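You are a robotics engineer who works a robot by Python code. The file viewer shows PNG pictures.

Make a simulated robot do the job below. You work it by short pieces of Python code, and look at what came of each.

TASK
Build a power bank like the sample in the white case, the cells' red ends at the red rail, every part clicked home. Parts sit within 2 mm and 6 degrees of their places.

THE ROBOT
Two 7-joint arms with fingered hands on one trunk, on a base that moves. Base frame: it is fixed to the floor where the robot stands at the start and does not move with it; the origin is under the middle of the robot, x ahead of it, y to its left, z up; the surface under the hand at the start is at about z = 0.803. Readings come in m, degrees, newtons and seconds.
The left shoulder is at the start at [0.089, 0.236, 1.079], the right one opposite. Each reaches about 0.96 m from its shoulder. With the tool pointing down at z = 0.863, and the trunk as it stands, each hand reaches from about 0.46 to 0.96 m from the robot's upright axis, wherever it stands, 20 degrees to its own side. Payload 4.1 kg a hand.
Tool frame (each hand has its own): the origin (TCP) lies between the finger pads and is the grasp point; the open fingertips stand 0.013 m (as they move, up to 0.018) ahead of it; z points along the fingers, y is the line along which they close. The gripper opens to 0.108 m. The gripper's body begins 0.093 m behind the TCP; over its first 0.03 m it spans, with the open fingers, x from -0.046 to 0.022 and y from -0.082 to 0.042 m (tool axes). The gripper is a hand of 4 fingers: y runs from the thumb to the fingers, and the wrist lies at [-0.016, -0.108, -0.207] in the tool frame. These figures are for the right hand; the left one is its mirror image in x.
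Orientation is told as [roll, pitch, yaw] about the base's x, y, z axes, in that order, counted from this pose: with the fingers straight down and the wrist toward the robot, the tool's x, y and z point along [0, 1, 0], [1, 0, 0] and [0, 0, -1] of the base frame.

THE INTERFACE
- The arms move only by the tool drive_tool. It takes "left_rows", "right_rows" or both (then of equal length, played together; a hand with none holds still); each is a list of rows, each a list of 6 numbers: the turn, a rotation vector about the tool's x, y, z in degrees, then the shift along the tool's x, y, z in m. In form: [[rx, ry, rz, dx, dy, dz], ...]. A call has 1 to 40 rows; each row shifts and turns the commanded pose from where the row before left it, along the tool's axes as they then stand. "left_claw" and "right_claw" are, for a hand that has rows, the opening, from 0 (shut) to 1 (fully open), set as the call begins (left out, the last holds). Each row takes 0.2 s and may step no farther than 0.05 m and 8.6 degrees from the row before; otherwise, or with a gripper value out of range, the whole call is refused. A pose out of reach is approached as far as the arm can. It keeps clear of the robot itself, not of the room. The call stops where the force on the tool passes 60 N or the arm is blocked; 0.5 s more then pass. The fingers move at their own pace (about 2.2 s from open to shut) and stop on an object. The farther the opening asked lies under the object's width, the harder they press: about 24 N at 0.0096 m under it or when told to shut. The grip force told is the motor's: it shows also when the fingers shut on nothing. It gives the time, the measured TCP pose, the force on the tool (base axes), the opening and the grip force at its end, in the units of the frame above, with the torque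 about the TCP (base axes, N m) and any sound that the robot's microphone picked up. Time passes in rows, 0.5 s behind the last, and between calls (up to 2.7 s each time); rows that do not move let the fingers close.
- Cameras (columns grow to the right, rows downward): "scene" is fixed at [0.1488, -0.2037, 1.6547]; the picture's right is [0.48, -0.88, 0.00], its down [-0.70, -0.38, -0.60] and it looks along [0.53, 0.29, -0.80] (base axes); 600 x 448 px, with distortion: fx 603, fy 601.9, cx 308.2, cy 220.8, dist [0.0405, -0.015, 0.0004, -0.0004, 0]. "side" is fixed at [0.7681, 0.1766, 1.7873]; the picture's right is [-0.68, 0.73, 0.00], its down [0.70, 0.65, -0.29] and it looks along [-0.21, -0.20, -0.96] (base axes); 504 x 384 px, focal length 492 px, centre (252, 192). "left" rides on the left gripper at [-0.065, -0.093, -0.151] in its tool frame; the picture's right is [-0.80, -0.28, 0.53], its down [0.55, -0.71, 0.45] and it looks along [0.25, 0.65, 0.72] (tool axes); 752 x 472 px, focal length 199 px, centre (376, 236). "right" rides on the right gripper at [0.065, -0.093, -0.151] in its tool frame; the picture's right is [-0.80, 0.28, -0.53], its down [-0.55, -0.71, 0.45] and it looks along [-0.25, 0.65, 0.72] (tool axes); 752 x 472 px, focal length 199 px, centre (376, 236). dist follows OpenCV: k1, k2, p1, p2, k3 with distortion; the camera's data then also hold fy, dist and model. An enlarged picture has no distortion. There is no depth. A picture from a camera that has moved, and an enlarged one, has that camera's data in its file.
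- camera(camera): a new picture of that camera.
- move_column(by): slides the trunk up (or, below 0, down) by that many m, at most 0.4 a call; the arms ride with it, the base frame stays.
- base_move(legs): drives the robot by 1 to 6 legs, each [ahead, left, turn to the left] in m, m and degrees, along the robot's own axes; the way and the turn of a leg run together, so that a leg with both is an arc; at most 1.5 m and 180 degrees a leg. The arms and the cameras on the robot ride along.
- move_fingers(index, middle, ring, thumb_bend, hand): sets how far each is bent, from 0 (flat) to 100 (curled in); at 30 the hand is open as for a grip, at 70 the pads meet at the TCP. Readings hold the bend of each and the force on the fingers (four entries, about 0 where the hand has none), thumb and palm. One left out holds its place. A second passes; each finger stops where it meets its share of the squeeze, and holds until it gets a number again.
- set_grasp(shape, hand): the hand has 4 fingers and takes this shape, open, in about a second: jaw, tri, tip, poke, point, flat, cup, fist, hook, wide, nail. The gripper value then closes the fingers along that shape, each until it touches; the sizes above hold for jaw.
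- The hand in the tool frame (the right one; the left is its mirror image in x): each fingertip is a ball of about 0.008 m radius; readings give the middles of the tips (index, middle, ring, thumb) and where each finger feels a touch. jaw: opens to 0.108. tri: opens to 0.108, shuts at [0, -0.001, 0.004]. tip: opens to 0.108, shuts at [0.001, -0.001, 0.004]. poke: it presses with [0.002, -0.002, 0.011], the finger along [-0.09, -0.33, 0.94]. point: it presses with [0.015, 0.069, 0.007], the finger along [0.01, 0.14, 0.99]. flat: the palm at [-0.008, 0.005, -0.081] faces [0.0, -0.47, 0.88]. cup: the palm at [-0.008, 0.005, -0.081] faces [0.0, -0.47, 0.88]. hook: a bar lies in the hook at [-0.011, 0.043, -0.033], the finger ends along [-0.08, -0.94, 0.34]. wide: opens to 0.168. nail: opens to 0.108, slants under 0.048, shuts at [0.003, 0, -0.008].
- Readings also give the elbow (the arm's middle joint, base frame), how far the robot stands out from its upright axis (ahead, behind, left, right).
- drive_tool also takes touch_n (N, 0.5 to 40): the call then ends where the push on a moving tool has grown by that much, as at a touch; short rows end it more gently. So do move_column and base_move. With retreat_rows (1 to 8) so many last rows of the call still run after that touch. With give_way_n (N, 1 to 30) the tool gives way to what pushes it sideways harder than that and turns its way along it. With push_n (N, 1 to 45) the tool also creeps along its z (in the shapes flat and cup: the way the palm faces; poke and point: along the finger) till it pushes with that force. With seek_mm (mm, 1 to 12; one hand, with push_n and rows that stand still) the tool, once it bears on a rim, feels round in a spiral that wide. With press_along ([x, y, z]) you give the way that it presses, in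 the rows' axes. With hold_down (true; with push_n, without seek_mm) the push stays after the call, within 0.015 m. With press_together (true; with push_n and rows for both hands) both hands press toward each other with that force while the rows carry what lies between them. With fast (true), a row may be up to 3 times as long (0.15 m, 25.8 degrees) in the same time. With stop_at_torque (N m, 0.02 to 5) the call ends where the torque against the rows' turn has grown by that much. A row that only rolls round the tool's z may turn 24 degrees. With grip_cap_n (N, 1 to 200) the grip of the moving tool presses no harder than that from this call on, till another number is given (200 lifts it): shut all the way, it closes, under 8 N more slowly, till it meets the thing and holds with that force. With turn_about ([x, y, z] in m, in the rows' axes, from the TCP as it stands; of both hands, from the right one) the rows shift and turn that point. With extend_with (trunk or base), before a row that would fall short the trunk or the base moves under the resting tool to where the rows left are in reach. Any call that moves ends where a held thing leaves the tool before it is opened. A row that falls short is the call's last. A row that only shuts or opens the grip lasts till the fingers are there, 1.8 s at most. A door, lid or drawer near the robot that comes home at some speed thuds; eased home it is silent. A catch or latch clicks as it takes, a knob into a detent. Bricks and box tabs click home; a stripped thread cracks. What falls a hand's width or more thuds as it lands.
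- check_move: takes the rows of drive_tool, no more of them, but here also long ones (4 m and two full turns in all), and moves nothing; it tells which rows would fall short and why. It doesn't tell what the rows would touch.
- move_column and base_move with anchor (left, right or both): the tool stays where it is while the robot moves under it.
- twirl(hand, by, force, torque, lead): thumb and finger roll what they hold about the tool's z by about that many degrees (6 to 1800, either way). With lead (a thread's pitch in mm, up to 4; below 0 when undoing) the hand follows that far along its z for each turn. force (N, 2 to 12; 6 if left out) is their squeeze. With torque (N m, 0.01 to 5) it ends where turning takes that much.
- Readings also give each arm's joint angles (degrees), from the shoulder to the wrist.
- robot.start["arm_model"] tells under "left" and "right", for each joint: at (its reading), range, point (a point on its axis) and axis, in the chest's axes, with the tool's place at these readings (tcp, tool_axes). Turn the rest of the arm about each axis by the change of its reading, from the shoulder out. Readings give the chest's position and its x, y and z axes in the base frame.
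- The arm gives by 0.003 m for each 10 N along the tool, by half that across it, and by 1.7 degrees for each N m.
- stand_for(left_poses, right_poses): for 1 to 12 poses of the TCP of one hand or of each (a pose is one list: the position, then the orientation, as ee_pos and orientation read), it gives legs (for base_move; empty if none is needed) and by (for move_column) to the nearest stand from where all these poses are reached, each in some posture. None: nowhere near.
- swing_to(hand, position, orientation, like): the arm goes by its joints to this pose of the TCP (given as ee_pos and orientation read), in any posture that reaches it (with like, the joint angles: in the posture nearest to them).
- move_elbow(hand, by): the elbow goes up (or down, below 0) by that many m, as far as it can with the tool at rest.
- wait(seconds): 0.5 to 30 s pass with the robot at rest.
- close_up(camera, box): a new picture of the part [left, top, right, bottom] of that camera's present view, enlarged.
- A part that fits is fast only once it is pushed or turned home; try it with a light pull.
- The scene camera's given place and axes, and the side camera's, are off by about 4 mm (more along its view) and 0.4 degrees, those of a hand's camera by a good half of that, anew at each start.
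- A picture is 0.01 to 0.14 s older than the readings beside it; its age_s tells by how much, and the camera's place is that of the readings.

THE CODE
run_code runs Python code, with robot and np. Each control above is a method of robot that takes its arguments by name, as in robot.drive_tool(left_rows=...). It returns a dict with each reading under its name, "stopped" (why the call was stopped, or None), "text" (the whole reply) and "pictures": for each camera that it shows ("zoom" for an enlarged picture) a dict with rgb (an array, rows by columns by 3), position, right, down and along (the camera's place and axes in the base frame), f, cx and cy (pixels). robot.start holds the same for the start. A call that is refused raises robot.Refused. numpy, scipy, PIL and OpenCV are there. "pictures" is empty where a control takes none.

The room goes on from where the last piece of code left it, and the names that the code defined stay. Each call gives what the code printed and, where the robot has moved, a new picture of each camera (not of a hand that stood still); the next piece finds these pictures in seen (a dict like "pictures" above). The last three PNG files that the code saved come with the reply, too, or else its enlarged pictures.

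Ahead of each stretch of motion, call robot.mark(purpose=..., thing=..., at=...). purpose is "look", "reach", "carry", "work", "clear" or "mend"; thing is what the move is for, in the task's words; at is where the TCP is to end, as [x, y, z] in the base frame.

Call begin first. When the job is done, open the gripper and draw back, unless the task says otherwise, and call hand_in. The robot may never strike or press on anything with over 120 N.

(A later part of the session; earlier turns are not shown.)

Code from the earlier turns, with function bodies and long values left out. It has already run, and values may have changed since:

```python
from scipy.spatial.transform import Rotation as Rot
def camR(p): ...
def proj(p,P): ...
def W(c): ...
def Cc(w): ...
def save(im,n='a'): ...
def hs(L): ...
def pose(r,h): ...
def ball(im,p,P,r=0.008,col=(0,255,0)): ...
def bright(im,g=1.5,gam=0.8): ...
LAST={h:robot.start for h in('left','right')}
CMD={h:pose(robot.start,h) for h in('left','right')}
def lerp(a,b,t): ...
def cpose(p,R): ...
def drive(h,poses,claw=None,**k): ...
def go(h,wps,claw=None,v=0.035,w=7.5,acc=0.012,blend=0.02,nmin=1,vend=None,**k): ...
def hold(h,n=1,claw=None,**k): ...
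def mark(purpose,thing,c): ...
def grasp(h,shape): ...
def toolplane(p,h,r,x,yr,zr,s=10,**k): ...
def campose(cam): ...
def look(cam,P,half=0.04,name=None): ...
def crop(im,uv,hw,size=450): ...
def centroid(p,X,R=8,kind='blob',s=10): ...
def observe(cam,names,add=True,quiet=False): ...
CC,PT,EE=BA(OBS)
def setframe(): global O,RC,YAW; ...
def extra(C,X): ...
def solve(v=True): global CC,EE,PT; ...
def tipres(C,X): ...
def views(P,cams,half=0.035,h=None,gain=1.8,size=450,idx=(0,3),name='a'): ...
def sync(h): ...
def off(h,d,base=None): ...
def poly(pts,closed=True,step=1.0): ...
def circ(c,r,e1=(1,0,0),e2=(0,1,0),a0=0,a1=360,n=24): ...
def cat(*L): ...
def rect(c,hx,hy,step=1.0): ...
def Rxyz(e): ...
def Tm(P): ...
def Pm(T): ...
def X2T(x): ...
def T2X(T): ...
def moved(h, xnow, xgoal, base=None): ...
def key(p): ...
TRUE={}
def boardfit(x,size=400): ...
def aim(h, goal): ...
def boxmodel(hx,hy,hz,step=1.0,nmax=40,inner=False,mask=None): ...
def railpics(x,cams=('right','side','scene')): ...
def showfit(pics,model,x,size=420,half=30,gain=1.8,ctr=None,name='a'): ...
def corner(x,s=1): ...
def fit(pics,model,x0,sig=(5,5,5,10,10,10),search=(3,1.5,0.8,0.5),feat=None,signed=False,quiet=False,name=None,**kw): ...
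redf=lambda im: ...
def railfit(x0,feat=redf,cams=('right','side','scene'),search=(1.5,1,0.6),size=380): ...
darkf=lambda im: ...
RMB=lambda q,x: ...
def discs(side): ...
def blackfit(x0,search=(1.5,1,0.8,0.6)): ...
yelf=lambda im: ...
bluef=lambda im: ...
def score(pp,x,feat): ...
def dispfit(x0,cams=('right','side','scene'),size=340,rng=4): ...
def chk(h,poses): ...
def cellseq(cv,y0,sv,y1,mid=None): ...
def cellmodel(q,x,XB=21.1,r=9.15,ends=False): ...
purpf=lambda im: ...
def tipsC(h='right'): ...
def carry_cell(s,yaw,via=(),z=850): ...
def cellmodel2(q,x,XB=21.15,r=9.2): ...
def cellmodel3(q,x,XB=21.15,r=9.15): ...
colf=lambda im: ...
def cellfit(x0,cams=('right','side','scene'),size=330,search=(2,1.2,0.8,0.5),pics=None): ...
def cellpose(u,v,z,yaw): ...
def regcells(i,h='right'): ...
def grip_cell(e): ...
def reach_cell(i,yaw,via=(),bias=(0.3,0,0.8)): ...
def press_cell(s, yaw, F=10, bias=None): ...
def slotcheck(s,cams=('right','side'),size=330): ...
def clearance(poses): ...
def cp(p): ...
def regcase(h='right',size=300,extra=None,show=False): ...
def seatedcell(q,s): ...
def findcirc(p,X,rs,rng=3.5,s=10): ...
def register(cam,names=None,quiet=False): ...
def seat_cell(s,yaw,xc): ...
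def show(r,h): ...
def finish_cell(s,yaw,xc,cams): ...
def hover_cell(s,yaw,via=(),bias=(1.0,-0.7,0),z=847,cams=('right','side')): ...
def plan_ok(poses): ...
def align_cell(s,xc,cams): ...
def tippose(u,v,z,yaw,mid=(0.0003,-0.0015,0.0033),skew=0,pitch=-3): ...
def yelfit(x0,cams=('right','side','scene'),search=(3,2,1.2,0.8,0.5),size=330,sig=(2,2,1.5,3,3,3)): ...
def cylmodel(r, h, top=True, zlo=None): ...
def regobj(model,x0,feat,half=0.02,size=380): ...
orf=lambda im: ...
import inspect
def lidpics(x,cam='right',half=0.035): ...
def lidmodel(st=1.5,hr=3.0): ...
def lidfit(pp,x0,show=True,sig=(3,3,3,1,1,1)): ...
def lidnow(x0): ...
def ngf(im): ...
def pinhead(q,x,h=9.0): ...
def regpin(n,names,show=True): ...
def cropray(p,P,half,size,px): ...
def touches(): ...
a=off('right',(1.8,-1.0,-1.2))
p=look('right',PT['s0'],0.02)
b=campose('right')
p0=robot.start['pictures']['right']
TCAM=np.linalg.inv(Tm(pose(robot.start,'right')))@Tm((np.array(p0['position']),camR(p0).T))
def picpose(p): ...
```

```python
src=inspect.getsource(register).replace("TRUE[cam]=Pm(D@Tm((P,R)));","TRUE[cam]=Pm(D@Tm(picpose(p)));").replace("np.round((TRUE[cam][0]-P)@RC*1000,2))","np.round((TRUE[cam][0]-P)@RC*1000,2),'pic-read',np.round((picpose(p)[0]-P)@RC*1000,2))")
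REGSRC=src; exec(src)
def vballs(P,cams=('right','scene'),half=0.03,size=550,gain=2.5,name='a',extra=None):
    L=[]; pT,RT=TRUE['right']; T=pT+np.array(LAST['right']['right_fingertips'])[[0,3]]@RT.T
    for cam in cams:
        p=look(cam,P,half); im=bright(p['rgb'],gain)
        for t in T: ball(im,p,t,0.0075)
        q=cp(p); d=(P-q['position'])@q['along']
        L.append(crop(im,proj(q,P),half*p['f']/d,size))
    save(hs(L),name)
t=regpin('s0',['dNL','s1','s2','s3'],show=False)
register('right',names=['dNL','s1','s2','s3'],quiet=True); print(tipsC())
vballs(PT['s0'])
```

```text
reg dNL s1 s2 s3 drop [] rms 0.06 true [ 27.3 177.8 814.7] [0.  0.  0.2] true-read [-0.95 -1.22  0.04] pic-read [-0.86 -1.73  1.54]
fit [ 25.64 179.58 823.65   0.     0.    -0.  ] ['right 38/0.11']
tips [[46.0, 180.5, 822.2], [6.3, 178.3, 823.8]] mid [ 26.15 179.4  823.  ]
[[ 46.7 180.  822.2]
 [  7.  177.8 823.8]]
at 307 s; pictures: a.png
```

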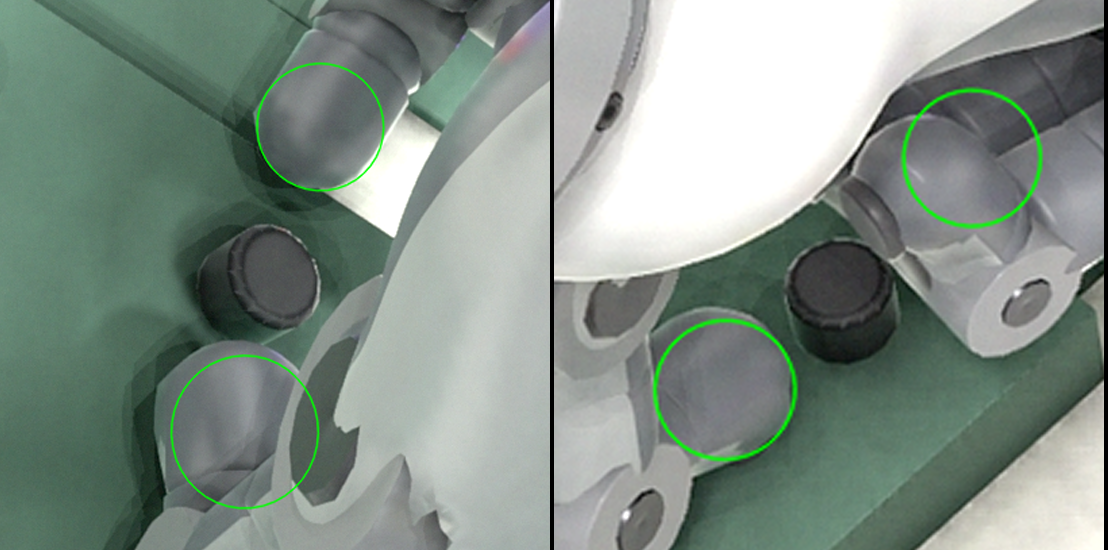

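```python
pinhead.__defaults__=(9.7,)
def tilt(ps,deg,ax='x'): return (ps[0],ps[1]@Rot.from_euler(ax,deg,degrees=True).as_matrix())
a=tilt(off('right',(-1.7,-0.3,0.1)),-2)
r=drive('right',[lerp(CMD['right'],a,0.6),a,a,a,a],claw=0.0,grip_cap_n=6)
print(touches()); print(np.round(np.array(LAST['right']['right_fingertips'])*1000,1))
register('right',names=['dNL','s1','s2','s3']); print(tipsC())
o=views(PT['s0'],('right','scene'),0.025,gain=2.5,size=550)
```

```text
t=308.0 [ 25.  177.1 813.7] [ 0.1  0.1 -2.3] err [-1.5 -1.7 -1. ] F [ 0.3 -0.6  0.4] w 0.0084 g 2.9 [4.6, 0.0, 0.1, 0.1, 4.6] |  []
['right_touch: [[0.0022, 0.0057, -0.0079], -, -, [0.0008, -0.0059, -0.0076]]']
[[  3.1  10.8  -8.2]
 [ -9.3  -4.7 -56.1]
 [-27.5  -8.  -63.7]
 [  2.1 -11.8  -9. ]]
reg dNL s1 s2 s3 drop [] rms 0.05 true [ 25.3 176.9 815. ] [ 0.   0.1 -2. ] true-read [ 0.27 -0.18  1.23] pic-read [ 1.14 -0.51  2.46]
[[ 35.8 180.  823.5]
 [ 13.2 179.  823.6]]
at 308 s; pictures: scene, right, side, a.png
```

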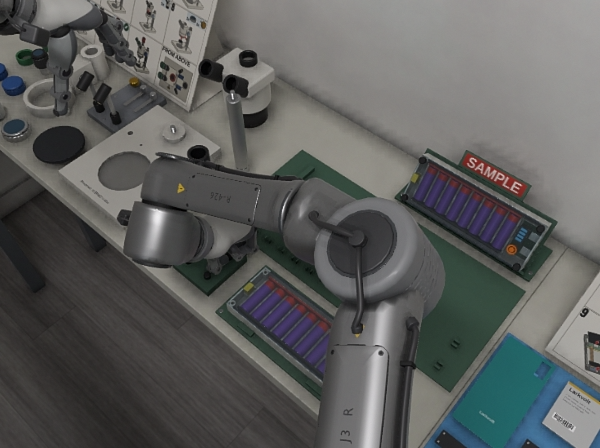

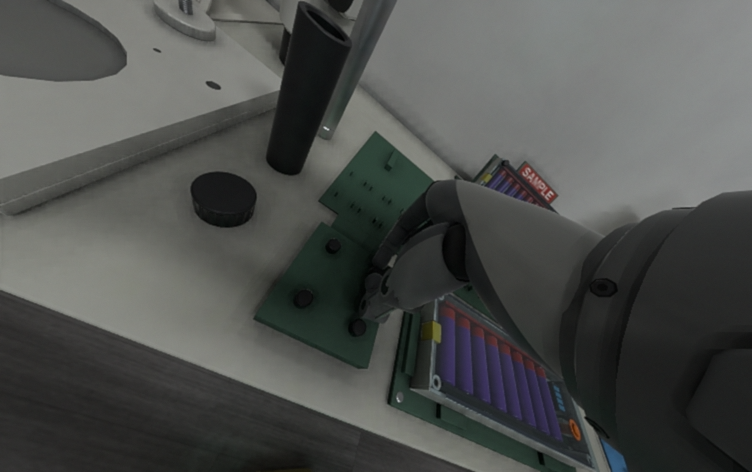

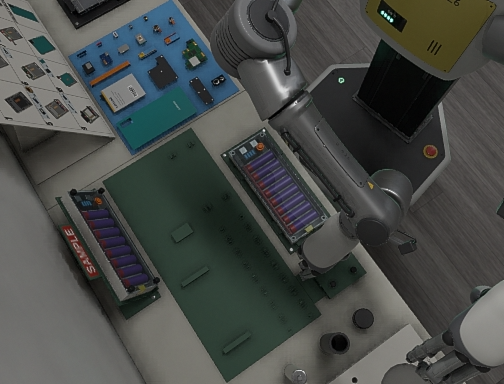

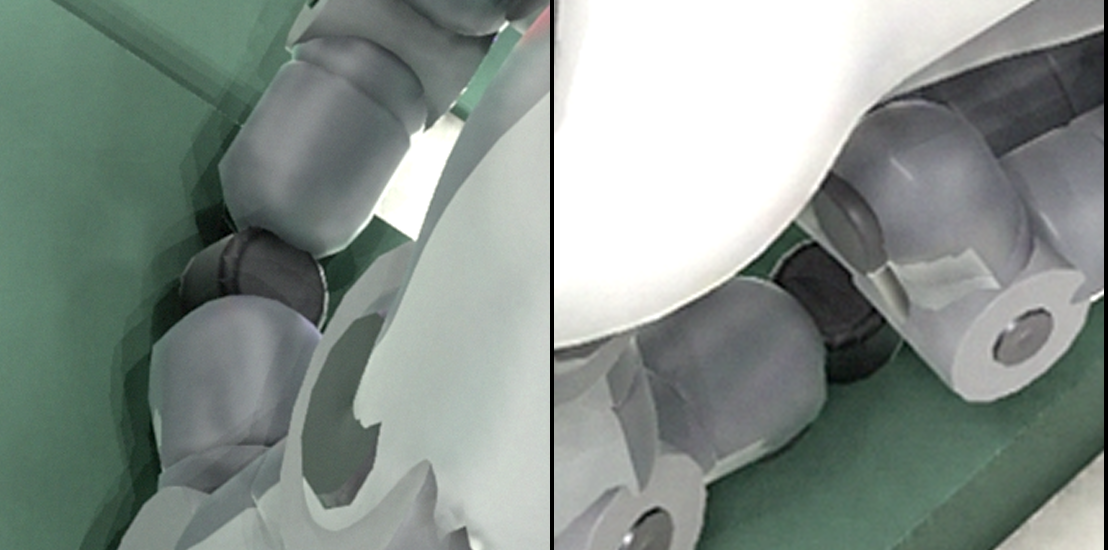

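```python
mark('carry','pin',(37,109,837))
r=drive('right',[off('right',(0,0,z)) for z in (1,3,5)])
print(touches()); print(np.round(np.array(LAST['right']['right_fingertips'])*1000,1))
register('right',names=['dNL','s1','s2','s3']); print(tipsC())
o=views(PT['s0'],('right','scene'),0.025,gain=2.5,size=550)
```

```text
t=308.9 [ 26.4 178.1 818.1] [ 0.2  0.1 -2.2] err [-0.1 -0.6 -1.6] F [-0.9 -0.5  0.2] w 0.0091 g 3.0 [2.5, 0.0, 0.0, 0.1, 2.7] |  []
['right_touch: [[0.0025, 0.0061, -0.0071], -, -, [0.0009, -0.0063, -0.0072]]']
[[  1.5  11.8  -8.2]
 [ -9.2  -3.  -58.4]
 [-26.8  -6.6 -67.4]
 [  2.1 -11.8  -9. ]]
reg dNL s1 s2 drop [] rms 0.05 true [ 25.3 177.3 818.4] [ 0.   0.1 -2. ] true-read [-1.06 -0.86  0.21] pic-read [ 0.66 -0.72 -0.71]
[[ 36.9 178.8 827. ]
 [ 13.2 179.4 826.9]]
at 309 s; pictures: scene, right, side, a.png
```

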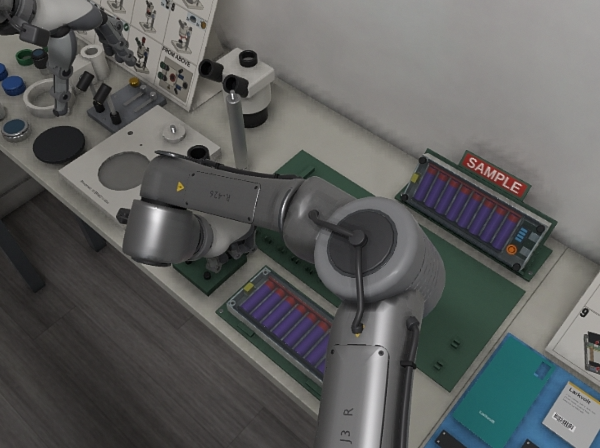

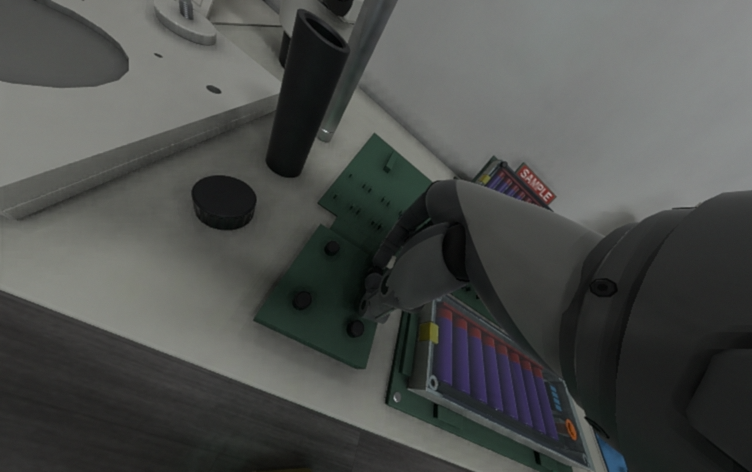

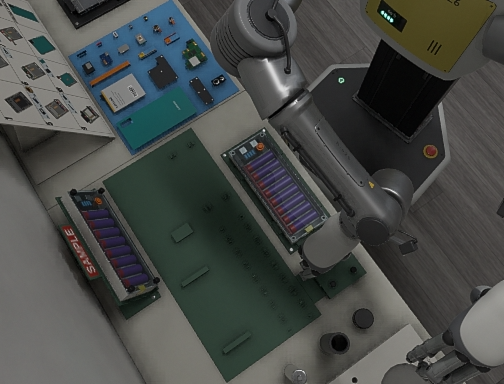

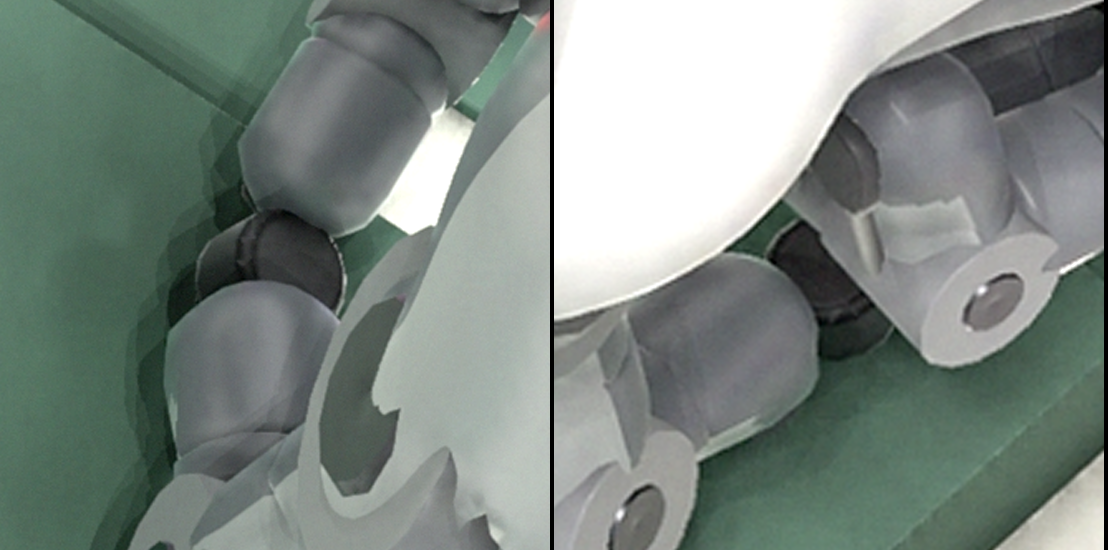

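```python
o2=views(PT['s0'],('right','scene'),0.025,gain=2.5,size=550)
d=np.abs(o2['right']['rgb'].astype(float)-o['right']['rgb'].astype(float)).mean(2); print(d.mean(),np.percentile(d,99.5))
x0=np.array([25,179.3,826.5,0,0,0.])
x=fit([o2['right'],o2['scene']],pinhead,x0,sig=(1,1,2,8,4,0.01),search=(1.5,1,0.6),feat=ngf,signed=True)
showfit([o2['right'],o2['scene']],pinhead,x,550,16,gain=3,ctr=[x[:3]-[0,0,4]]*2,name='b')
```

```text
2.819748091717755 6.666666666666667
fit [ 24.28 179.73 827.07   1.49 -10.03  -0.  ] ['right 29/0.08', 'scene 15/0.08']
at 309 s; pictures: a.png, b.png
```

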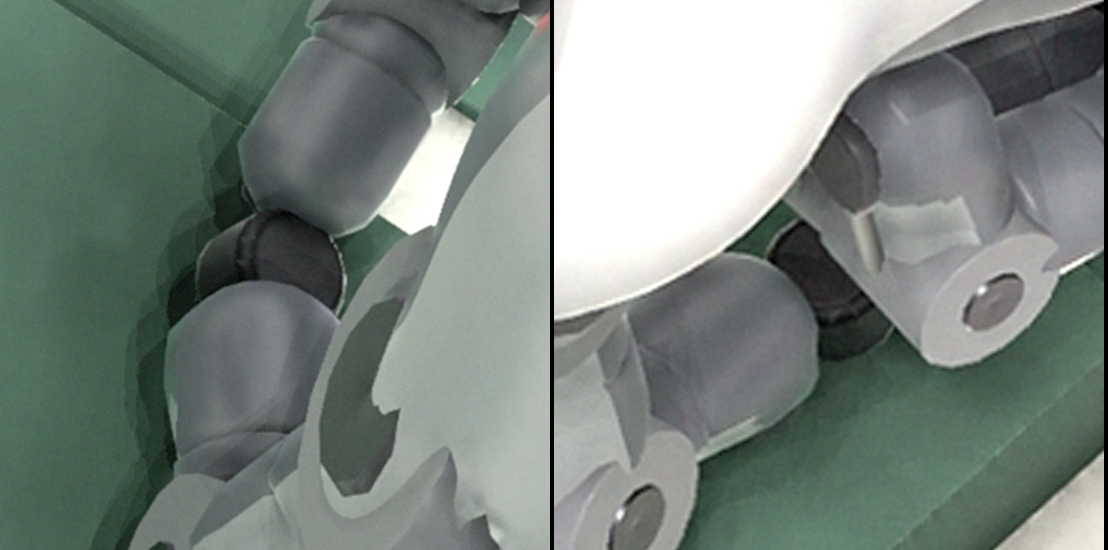

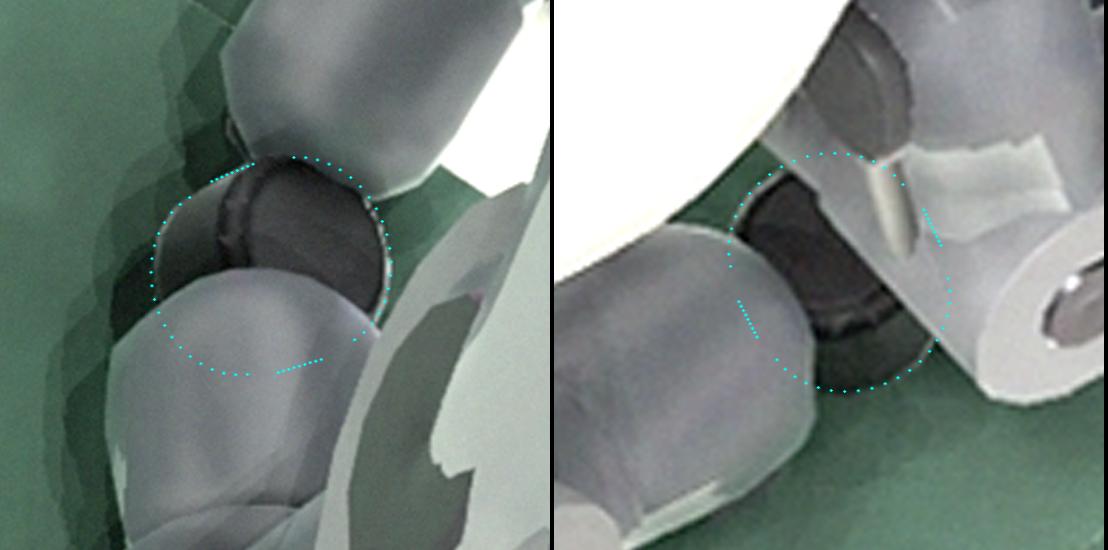

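```python
mark('mend','pin',(25,177.5,813.5))
r=drive('right',[off('right',(0,0,z)) for z in (-1.5,-3.2,-4.2)])
r=hold('right',4,claw=0.16,push_n=4)
print(touches()); print(np.round(np.array(LAST['right']['right_fingertips'])*1000,1))
register('right',names=['dNL','s1','s2','s3']); print(tipsC())
p=look('right',PT['s0'],0.02); x0=np.r_[Cc(PT['s0']),0,0,0]
x=fit([p],pinhead,x0,sig=(2,2,0.01,.01,.01,0.01),search=(2,1.5,1,0.6),feat=ngf,signed=True)
o=views(PT['s0'],('right','scene'),0.025,gain=2.5,size=550)
```

```text
t=309.7 [ 26.  177.2 816.1] [ 0.2  0.2 -2.3] err [-0.5 -1.5  0.6] F [-0.1 -0.5 -0.2] w 0.009 g 2.7 [2.4, 0.1, 0.0, 0.0, 2.8] |  []
t=311.6 [ 25.8 176.8 813.1] [ 0.2  0.2 -2.3] err [-0.8 -2.  -2.4] F [0.5 0.3 3.5] w 0.0181 g 0.1 [1.5, 0.0, 0.1, 0.1, 2.0] |  []
['right_touch: [[0.0059, 0.0136, 0.0015], -, -, [0.006, -0.0117, -0.0003]]']
[[  1.9  15.9  -8.1]
 [ -9.5  -3.4 -51.2]
 [-27.7  -7.8 -60.1]
 [  1.2 -17.1  -9.2]]
reg dNL s1 s2 drop [] rms 0.30 true [ 25.7 176.3 814.2] [ 0.   0.1 -2.1] true-read [-0.08 -0.43  1.08] pic-read [ 1.01 -0.33  0.12]
[[ 41.3 178.2 822.9]
 [  8.3 177.5 822.8]]
fit [ 25.47 179.96 823.65   0.     0.    -0.  ] ['right 37/0.08']
at 312 s; pictures: scene, right, side, a.png
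```

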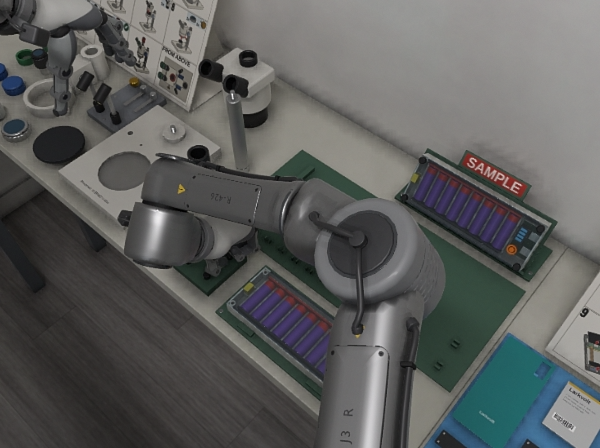

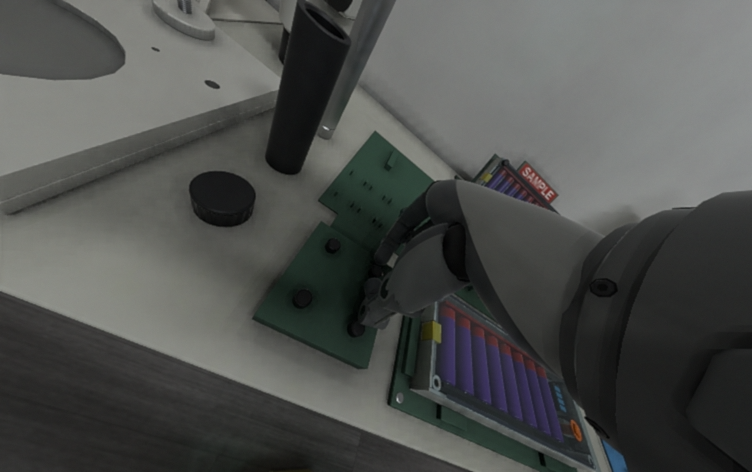

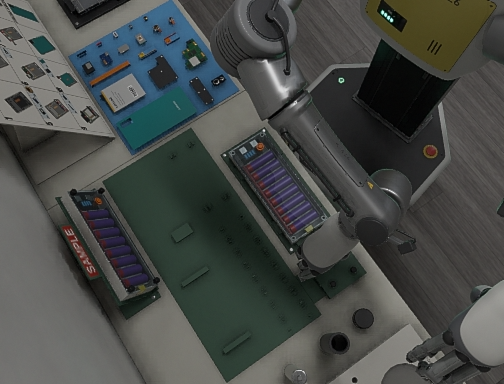

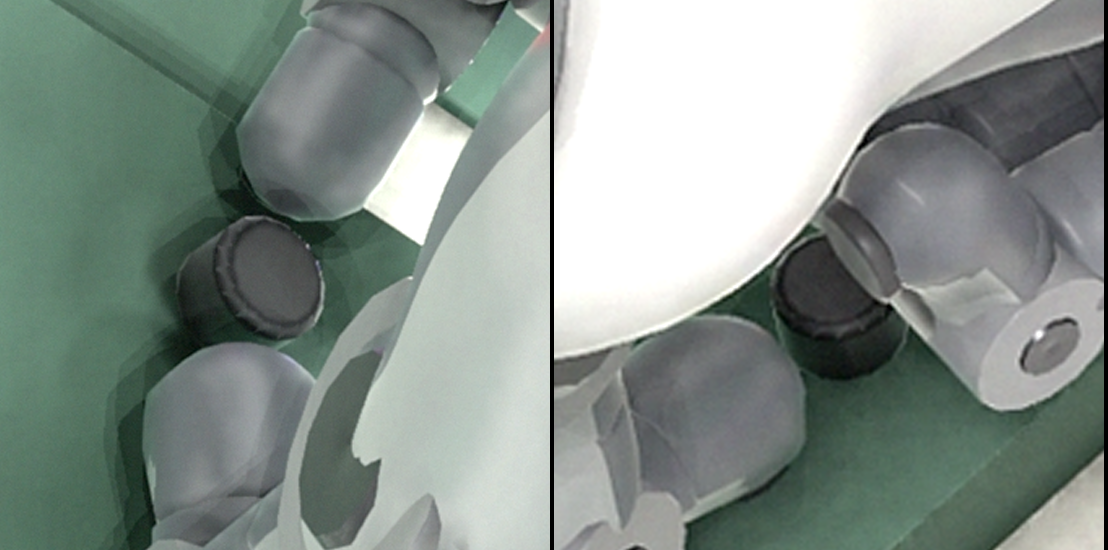

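```python
r=drive('right',[off('right',(0.3,1.3,0.1)),off('right',(0.5,2.3,0.1))])
register('right',names=['dNL','s2','s3'])
p=look('right',PT['s0'],0.02); x=fit([p],pinhead,x0,sig=(2,2,0.01,.01,.01,0.01),search=(2,1.5,1,0.6),feat=ngf,signed=True)
def intool(c): return np.round(TRUE['right'][1].T@(W(c)-TRUE['right'][0])*1000,2)
print('pin in tool',intool(x[:3]))
if abs(intool(x[:3])[0]-1.4)<1.0:
    r=hold('right',5,claw=0.0,grip_cap_n=5,push_n=4)
    print(touches()); print(np.round(np.array(LAST['right']['right_fingertips'])*1000,1))
    register('right',names=['dNL','s2','s3']); print(tipsC())
o=views(PT['s0'],('right','scene'),0.025,gain=2.5,size=550)
```

```text
t=312.2 [ 25.4 177.5 813.4] [ 0.1  0.1 -2.1] err [-0.9 -1.6  0.2] F [ 0.7 -2.3  5.5] w 0.018 g 0.0 [2.0, 0.0, 0.1, 0.0, 3.9] |  []
reg dNL s2 drop [] rms 0.02 true [ 25.7 177.1 814.1] [ 0.1  0.1 -2. ] true-read [ 0.31 -0.44  0.67] pic-read [ 0.05 -1.1   0.67]
fit [ 25.1  179.38 823.65   0.     0.    -0.  ] ['right 35/0.10']
pin in tool [ 2.34 -0.28 -9.55]
t=313.9 [ 24.8 177.7 812.9] [ 0.1  0.1 -2.2] err [-1.5 -1.4 -0.3] F [0.6 0.4 2.7] w 0.0101 g 5.2 [5.7, 0.0, 0.1, 0.0, 4.0] |  []
['right_touch: [[0.0021, 0.0075, -0.005], -, -, [0.0018, -0.0061, -0.007]]']
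[[  3.1  11.9  -7.3]
 [-10.   -3.5 -59.1]
 [-27.2  -7.5 -67.2]
 [  2.  -11.6  -9. ]]
reg dNL s2 drop [] rms 0.01 true [ 25.8 178.1 813.5] [ 0.   0.1 -2.1] true-read [1.04 0.44 0.59] pic-read [ 1.15 -0.42  0.43]
[[ 37.4 181.2 821.3]
 [ 13.9 180.1 822.1]]
at 314 s; pictures: scene, right, side, a.png
```

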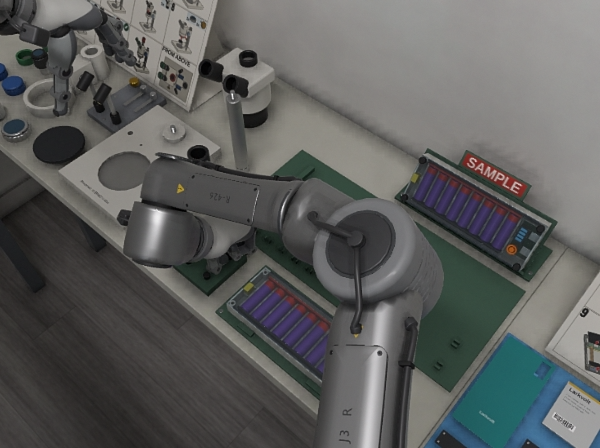

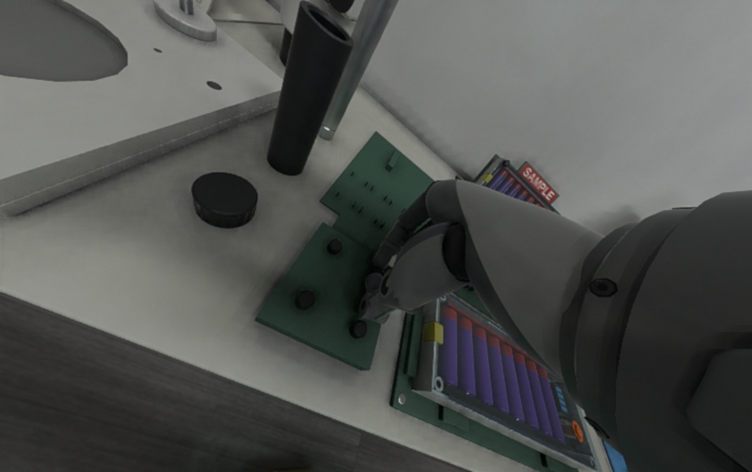

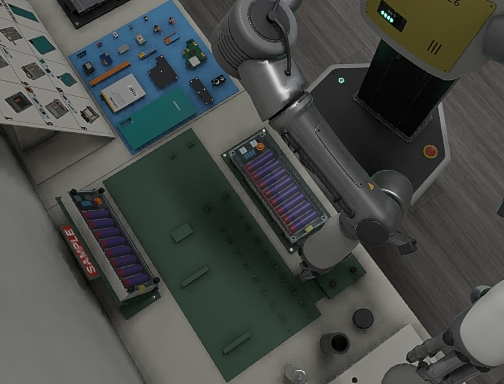

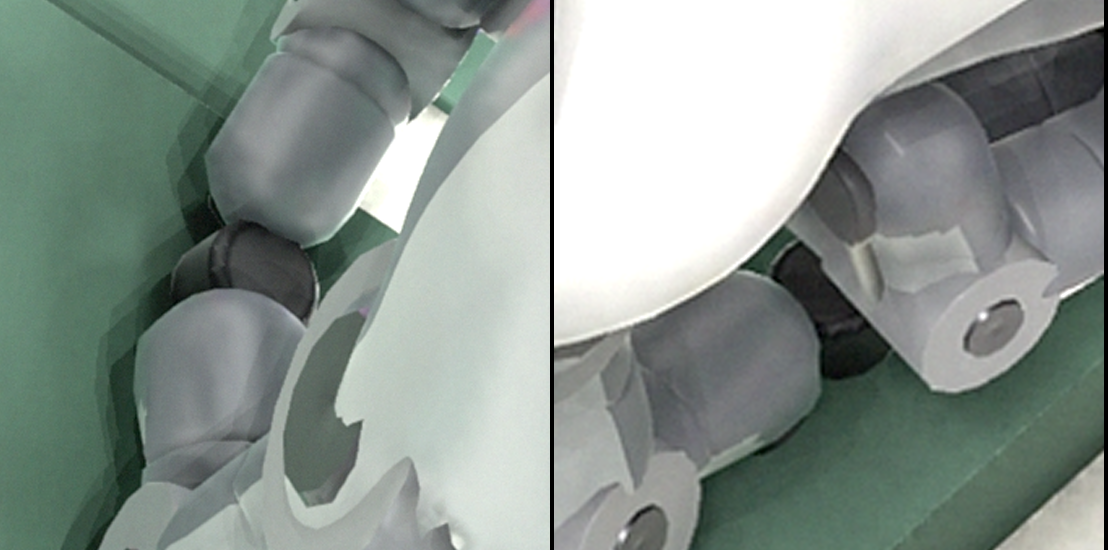

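```python
mark('carry','pin',(37,109,837))
r=drive('right',[off('right',(0,0,z)) for z in (1.5,4,7)])
print(touches()); print(np.round(np.array(LAST['right']['right_fingertips'])*1000,1))
register('right',names=['dNL','s1','s2','s3']); print(tipsC())
o2=views(W((25,180,826)),('right','scene'),0.025,gain=2.5,size=550)
x0_=np.r_[Cc(TRUE['right'][0]+TRUE['right'][1]@[0.0015,-0.0003,-0.010]),0,0,0]
x=fit([o2['right'],o2['scene']],pinhead,x0_,sig=(1,1,2,8,6,0.01),search=(1.5,1,0.6),feat=ngf,signed=True)
showfit([o2['right'],o2['scene']],pinhead,x,550,16,gain=3,ctr=[x[:3]-[0,0,4]]*2,name='b'); print(intool(x[:3]))
```

```text
t=314.8 [ 26.7 179.8 818.3] [ 0.2  0.1 -2.1] err [ 2.   2.2 -1.6] F [0.7 0.7 0. ] w 0.0082 g 3.6 [2.2, 0.0, 0.0, 0.1, 2.1] |  []
['right_touch: [[0.0021, 0.006, -0.0069], -, -, [0.0013, -0.0063, -0.0073]]']
[[  2.7  12.   -6.8]
 [ -9.1  -3.2 -59.3]
 [-27.8  -6.7 -67. ]
 [  1.6 -12.7  -8.5]]
reg dNL s1 s2 s3 drop [] rms 0.26 true [ 25.7 178.4 817.8] [ 0.  0. -2.] true-read [-1.05 -1.41 -0.55] pic-read [-0.82 -1.16  0.29]
[[ 37.4 181.1 825. ]
 [ 12.7 180.  825.8]]
fit [ 24.65 180.45 826.52   0.01  -6.07  -0.  ] ['right 21/0.05', 'scene 16/0.11']
[ 2.02 -0.72 -8.75]
at 315 s; pictures: scene, right, side, a.png, b.png
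```

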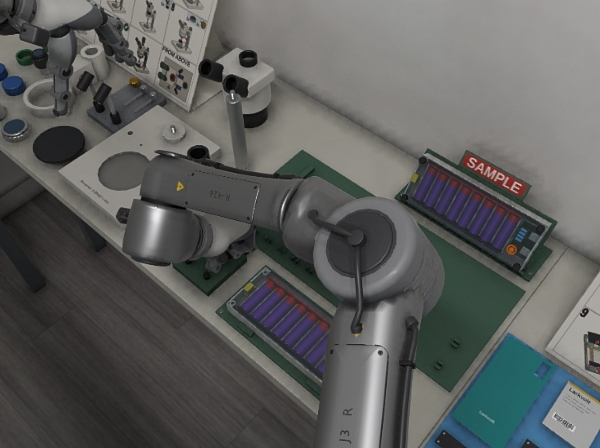

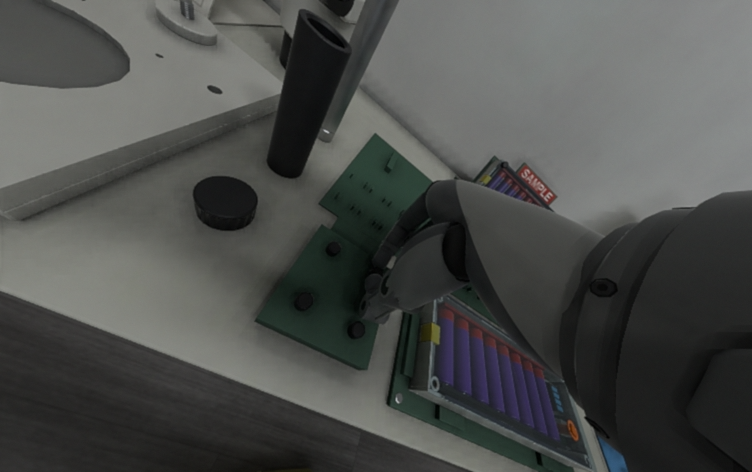

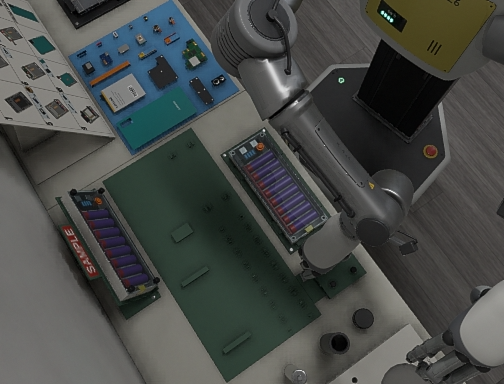

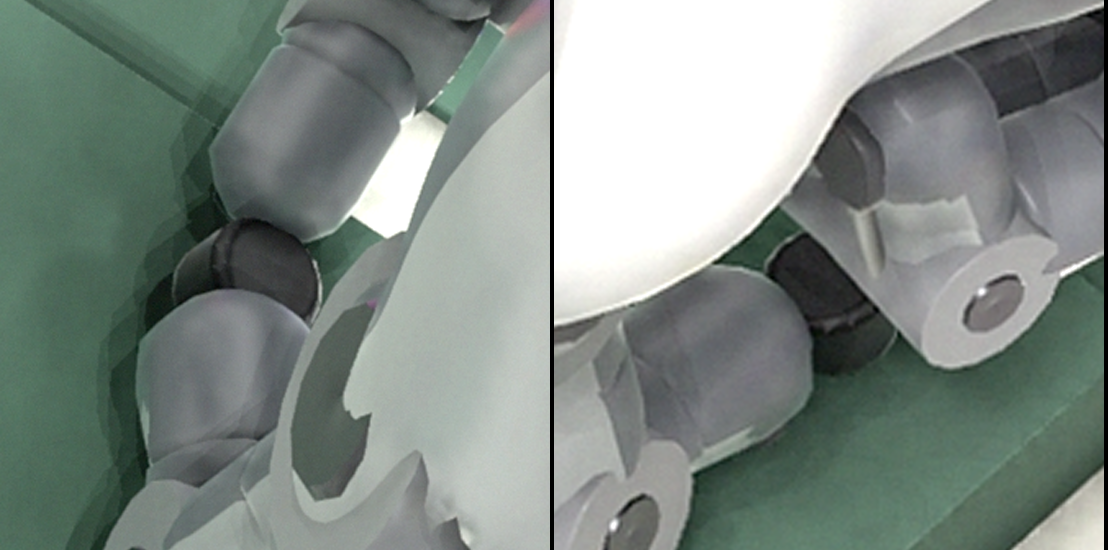

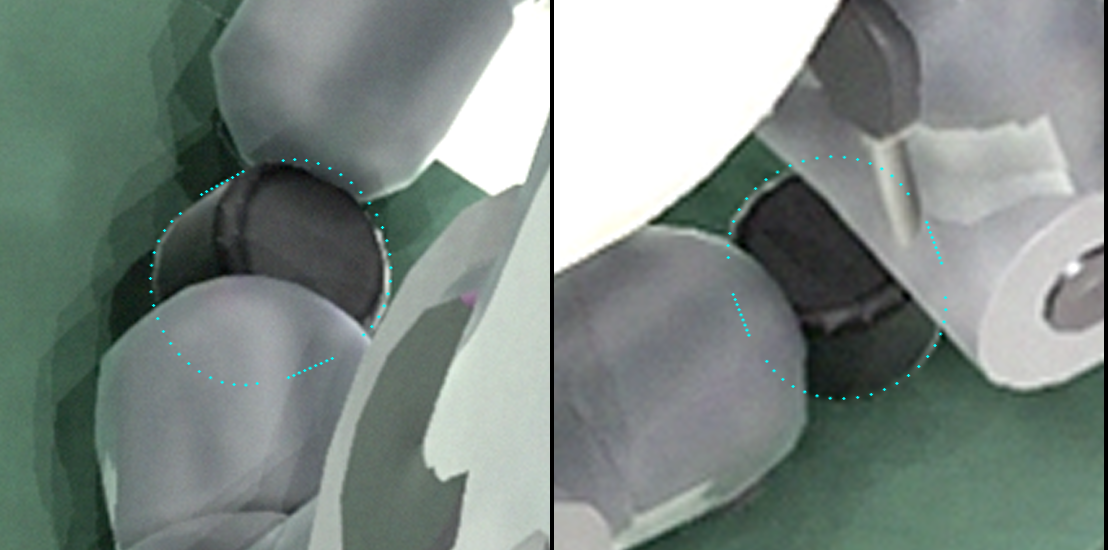

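```python
r=drive('right',[off('right',(0,0,z)) for z in (2,6,10,13)])
print(touches()); print(np.round(np.array(LAST['right']['right_fingertips'])*1000,1))
register('right',names=['dNL','s2','s3']); print(tipsC())
x0_=np.r_[Cc(TRUE['right'][0]+TRUE['right'][1]@[0.002,-0.0007,-0.0088]),0,-5,0]
o2=views(W(x0_[:3]-[0,0,10]),('right','scene'),0.025,gain=2.5,size=550)
x=fit([o2['right'],o2['scene']],pinhead,x0_,sig=(1,1,2,8,6,0.01),search=(1.5,1,0.6),feat=ngf,signed=True)
showfit([o2['right'],o2['scene']],pinhead,x,550,16,gain=3,ctr=[x[:3]-[0,0,8]]*2,name='b'); print(intool(x[:3]))
```

```text
t=316.1 [ 25.7 178.3 832.2] [ 0.2  0.  -2.2] err [ 1.   0.6 -0.7] F [-0.8  0.1 -0.7] w 0.0084 g 3.0 [2.2, 0.0, 0.0, 0.0, 2.2] |  []
['right_touch: [[0.0023, 0.0054, -0.0069], -, -, [0.0011, -0.0062, -0.0076]]']
[[  2.7  12.   -6.8]
 [ -9.1  -2.8 -58.2]
 [-27.8  -6.7 -67. ]
 [  1.6 -12.7  -8.5]]
reg dNL s2 drop [] rms 0.02 true [ 25.2 178.1 831.7] [ 0.1  0.1 -2.1] true-read [-0.52 -0.21 -0.5 ] pic-read [-0.59 -1.58 -1.22]
[[ 37.  180.8 839. ]
 [ 12.2 179.7 839.8]]
fit [ 23.93 180.39 839.97   0.03  -3.11  -0.  ] ['right 22/0.12', 'scene 14/0.09']
[ 2.33 -1.   -8.27]
at 316 s; pictures: scene, right, side, a.png, b.png
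```

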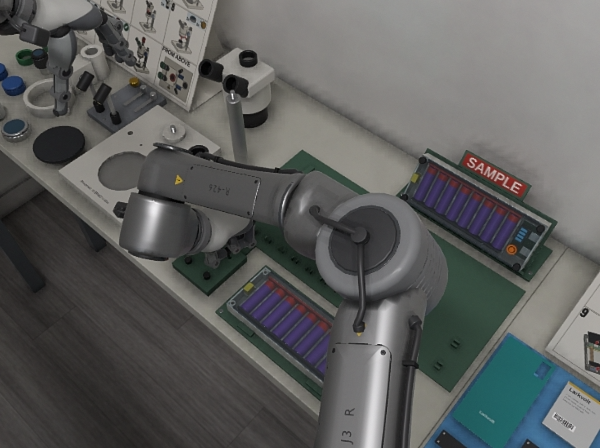

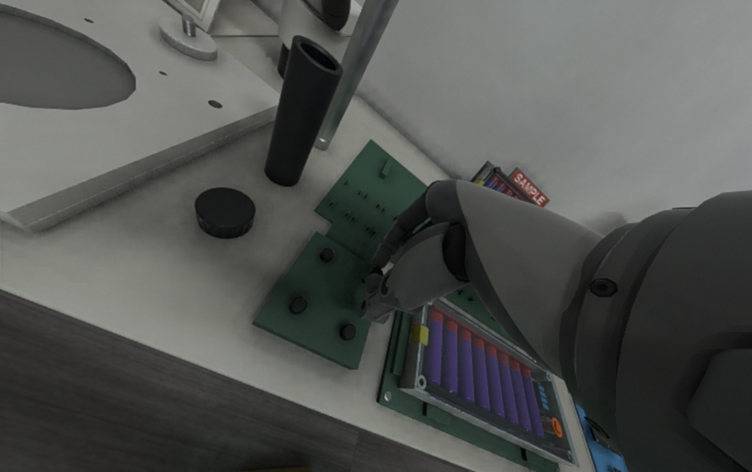

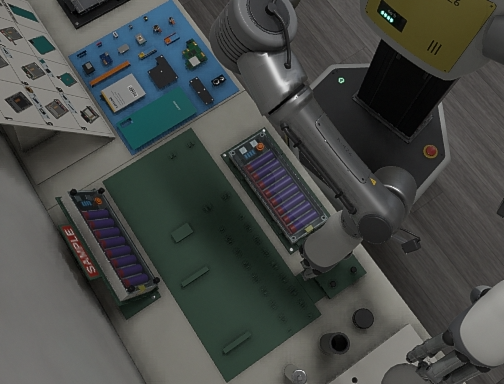

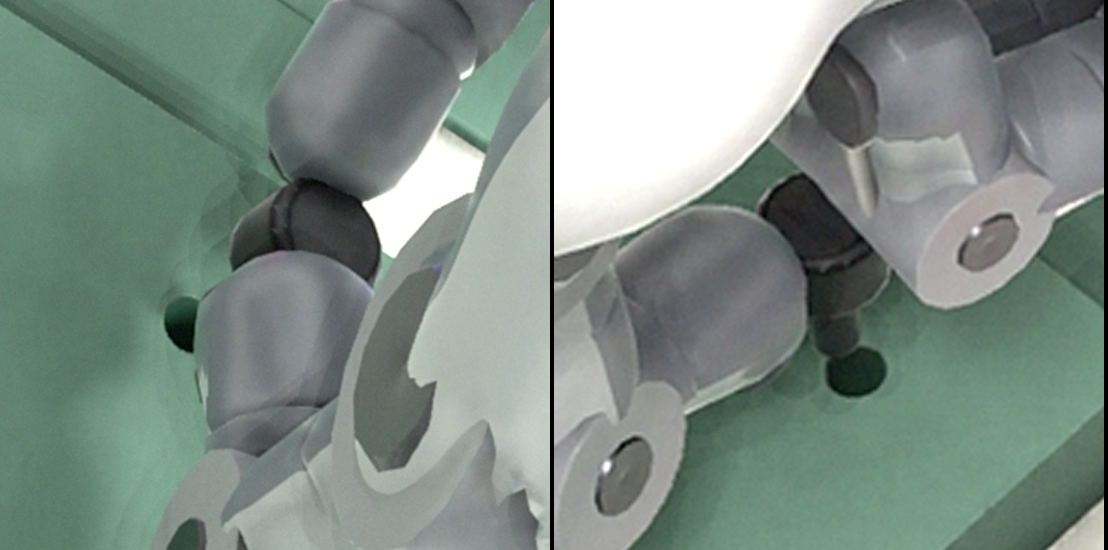

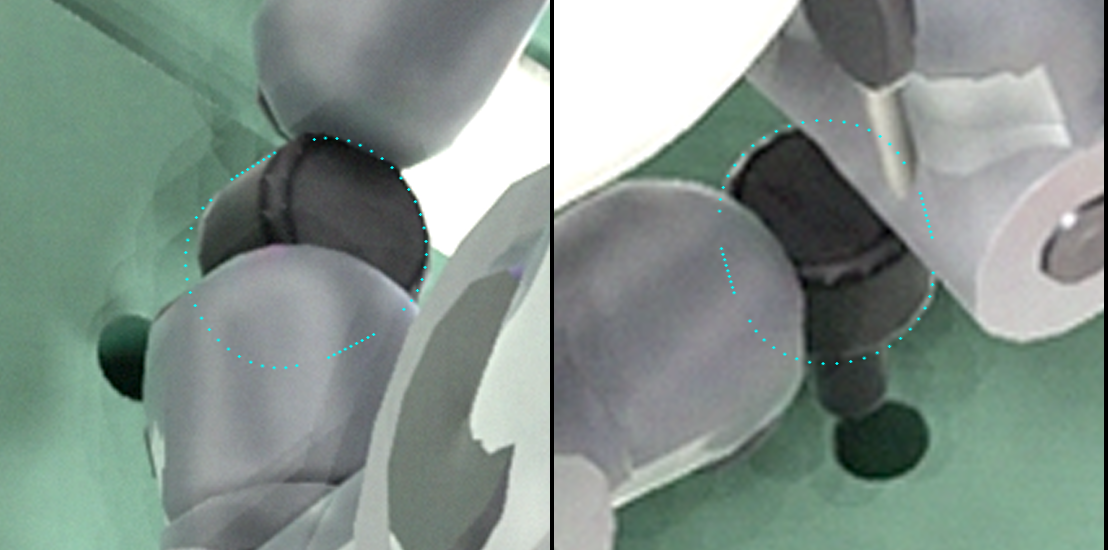

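```python
def pinmodel(L=21.0,h=9.5,rs=2.05):
    def f(q,x):
        c=(Cc(q['position'])-x[:3])@Rxyz(x[3:]); a=np.degrees(np.arctan2(c[1],c[0])); el=np.arctan2(c[2],np.hypot(c[0],c[1]))
        r=5.9; A=[poly([(r*np.cos(t),r*np.sin(t),-1.5),(r*np.cos(t),r*np.sin(t),-h+1.5)],False,0.5) for t in np.radians([a-90,a+90])]
        A.append(circ((0,0,-0.45),r-0.35,a0=a+100,a1=a+266,n=24)); A.append(circ((0,0,-h+0.45),r-0.35,a0=a-80,a1=a+86,n=24))
        z0=-h-(r-0.3)*np.tan(el)-0.3
        if z0>-L+1.5:
            A+=[poly([(rs*np.cos(t),rs*np.sin(t),z0),(rs*np.cos(t),rs*np.sin(t),-L+0.5)],False,0.25) for t in np.radians([a-90,a+90])]
        if z0>-L-rs*np.tan(el): A.append(circ((0,0,-L+0.15),rs-0.15,a0=a-80,a1=a+86,n=14))
        return cat(*A)
    return f
for L in (19,20,21,22,23):
    for h in (9,10):
        print(L,h,end=' '); x=fit([o2['right'],o2['scene']],pinmodel(L,h),x0_,sig=(1,1,2,8,6,0.01),search=(1.5,1,0.6,0.4),feat=ngf,signed=True)
x=fit([o2['right'],o2['scene']],pinmodel(21,9.3),x0_,sig=(1,1,2,8,6,0.01),search=(1.5,1,0.6,0.4),feat=ngf,signed=True)
showfit([o2['right'],o2['scene']],pinmodel(21,9.3),x,600,14,gain=3,ctr=[x[:3]-[0,0,9]]*2,name='b')
```

```text
19 9 Traceback (most recent call last):
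  File "code156", line 14, in <module>
    print(L,h,end=' '); x=fit([o2['right'],o2['scene']],pinmodel(L,h),x0_,sig=(1,1,2,8,6,0.01),search=(1.5,1,0.6,0.4),feat=ngf,signed=True)
                          ~~~^^^^^^^^^^^^^^^^^^^^^^^^^^^^^^^^^^^^^^^^^^^^^^^^^^^^^^^^^^^^^^^^^^^^^^^^^^^^^^^^^^^^^^^^^^^^^^^^^^^^^^^^^^^^^^
  File "code44", line 9, in fit
    P,Tn=model(q,x) if callable(model) else model
         ~~~~~^^^^^
  File "code156", line 10, in f
    return cat(*A)
  File "code30", line 13, in cat
    def cat(*L): return np.vstack([l[0] for l in L]),np.vstack([l[1] for l in L])
                        ~~~~~~~~~^^^^^^^^^^^^^^^^^^^
ValueError: all the input array dimensions except for the concatenation axis must match exactly, but along dimension 1, the array at index 0 has size 3 and the array at index 4 has size 0
at 316 s; pictures: none, as the robot has not moved
```

```python
def cat(*L):
    L=[l for l in L if len(l[0])]; return np.vstack([l[0] for l in L]),np.vstack([l[1] for l in L])
for L in (19,20,21,22,23):
    for h in (9,10):
        print(L,h,end=' '); x=fit([o2['right'],o2['scene']],pinmodel(L,h),x0_,sig=(1,1,2,8,6,0.01),search=(1.5,1,0.6,0.4),feat=ngf,signed=True)
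x=fit([o2['right'],o2['scene']],pinmodel(21,9.3),x0_,sig=(1,1,2,8,6,0.01),search=(1.5,1,0.6,0.4),feat=ngf,signed=True)
showfit([o2['right'],o2['scene']],pinmodel(21,9.3),x,600,14,gain=3,ctr=[x[:3]-[0,0,9]]*2,name='b')
print(findcirc(o2['scene'],W((25,180,813.5)),(2.75,)))
```

```text
19 9 fit [ 24.66 180.33 839.65  -0.41   2.35  -0.  ] ['right 33/0.08', 'scene 22/0.16']
19 10 fit [ 24.34 180.7  839.89  -3.75   1.85   0.  ] ['right 20/0.08', 'scene 36/0.08']
20 9 fit [ 24.39 180.39 839.82  -0.76   0.67   0.  ] ['right 36/0.07', 'scene 36/0.08']
20 10 fit [ 24.28 180.48 839.91  -0.88   0.74   0.  ] ['right 30/0.05', 'scene 30/0.10']
21 9 fit [ 24.42 180.33 840.13  -0.81   0.44   0.  ] ['right 41/0.11', 'scene 37/0.16']
21 10 fit [ 24.67 180.28 840.77  -0.4    1.48  -0.  ] ['right 35/0.04', 'scene 34/0.06']
22 9 fit [ 24.4  180.35 839.98  -0.83   0.49   0.  ] ['right 41/0.10', 'scene 39/0.14']
22 10 fit [ 24.74 180.25 841.01  -0.58   1.31  -0.  ] ['right 41/0.06', 'scene 33/0.17']
23 9 fit [ 24.42 180.4  839.83  -0.98   0.79   0.  ] ['right 41/0.06', 'scene 43/0.10']
23 10 fit [ 24.7  180.3  840.81  -0.67   1.37  -0.  ] ['right 37/0.05', 'scene 36/0.11']
fit [ 24.48 180.28 840.32  -0.59   0.66   0.  ] ['right 38/0.08', 'scene 39/0.13']
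(array([ 25.125, 180.075, 813.5  ]), 0.9)
at 316 s; pictures: b.png
```

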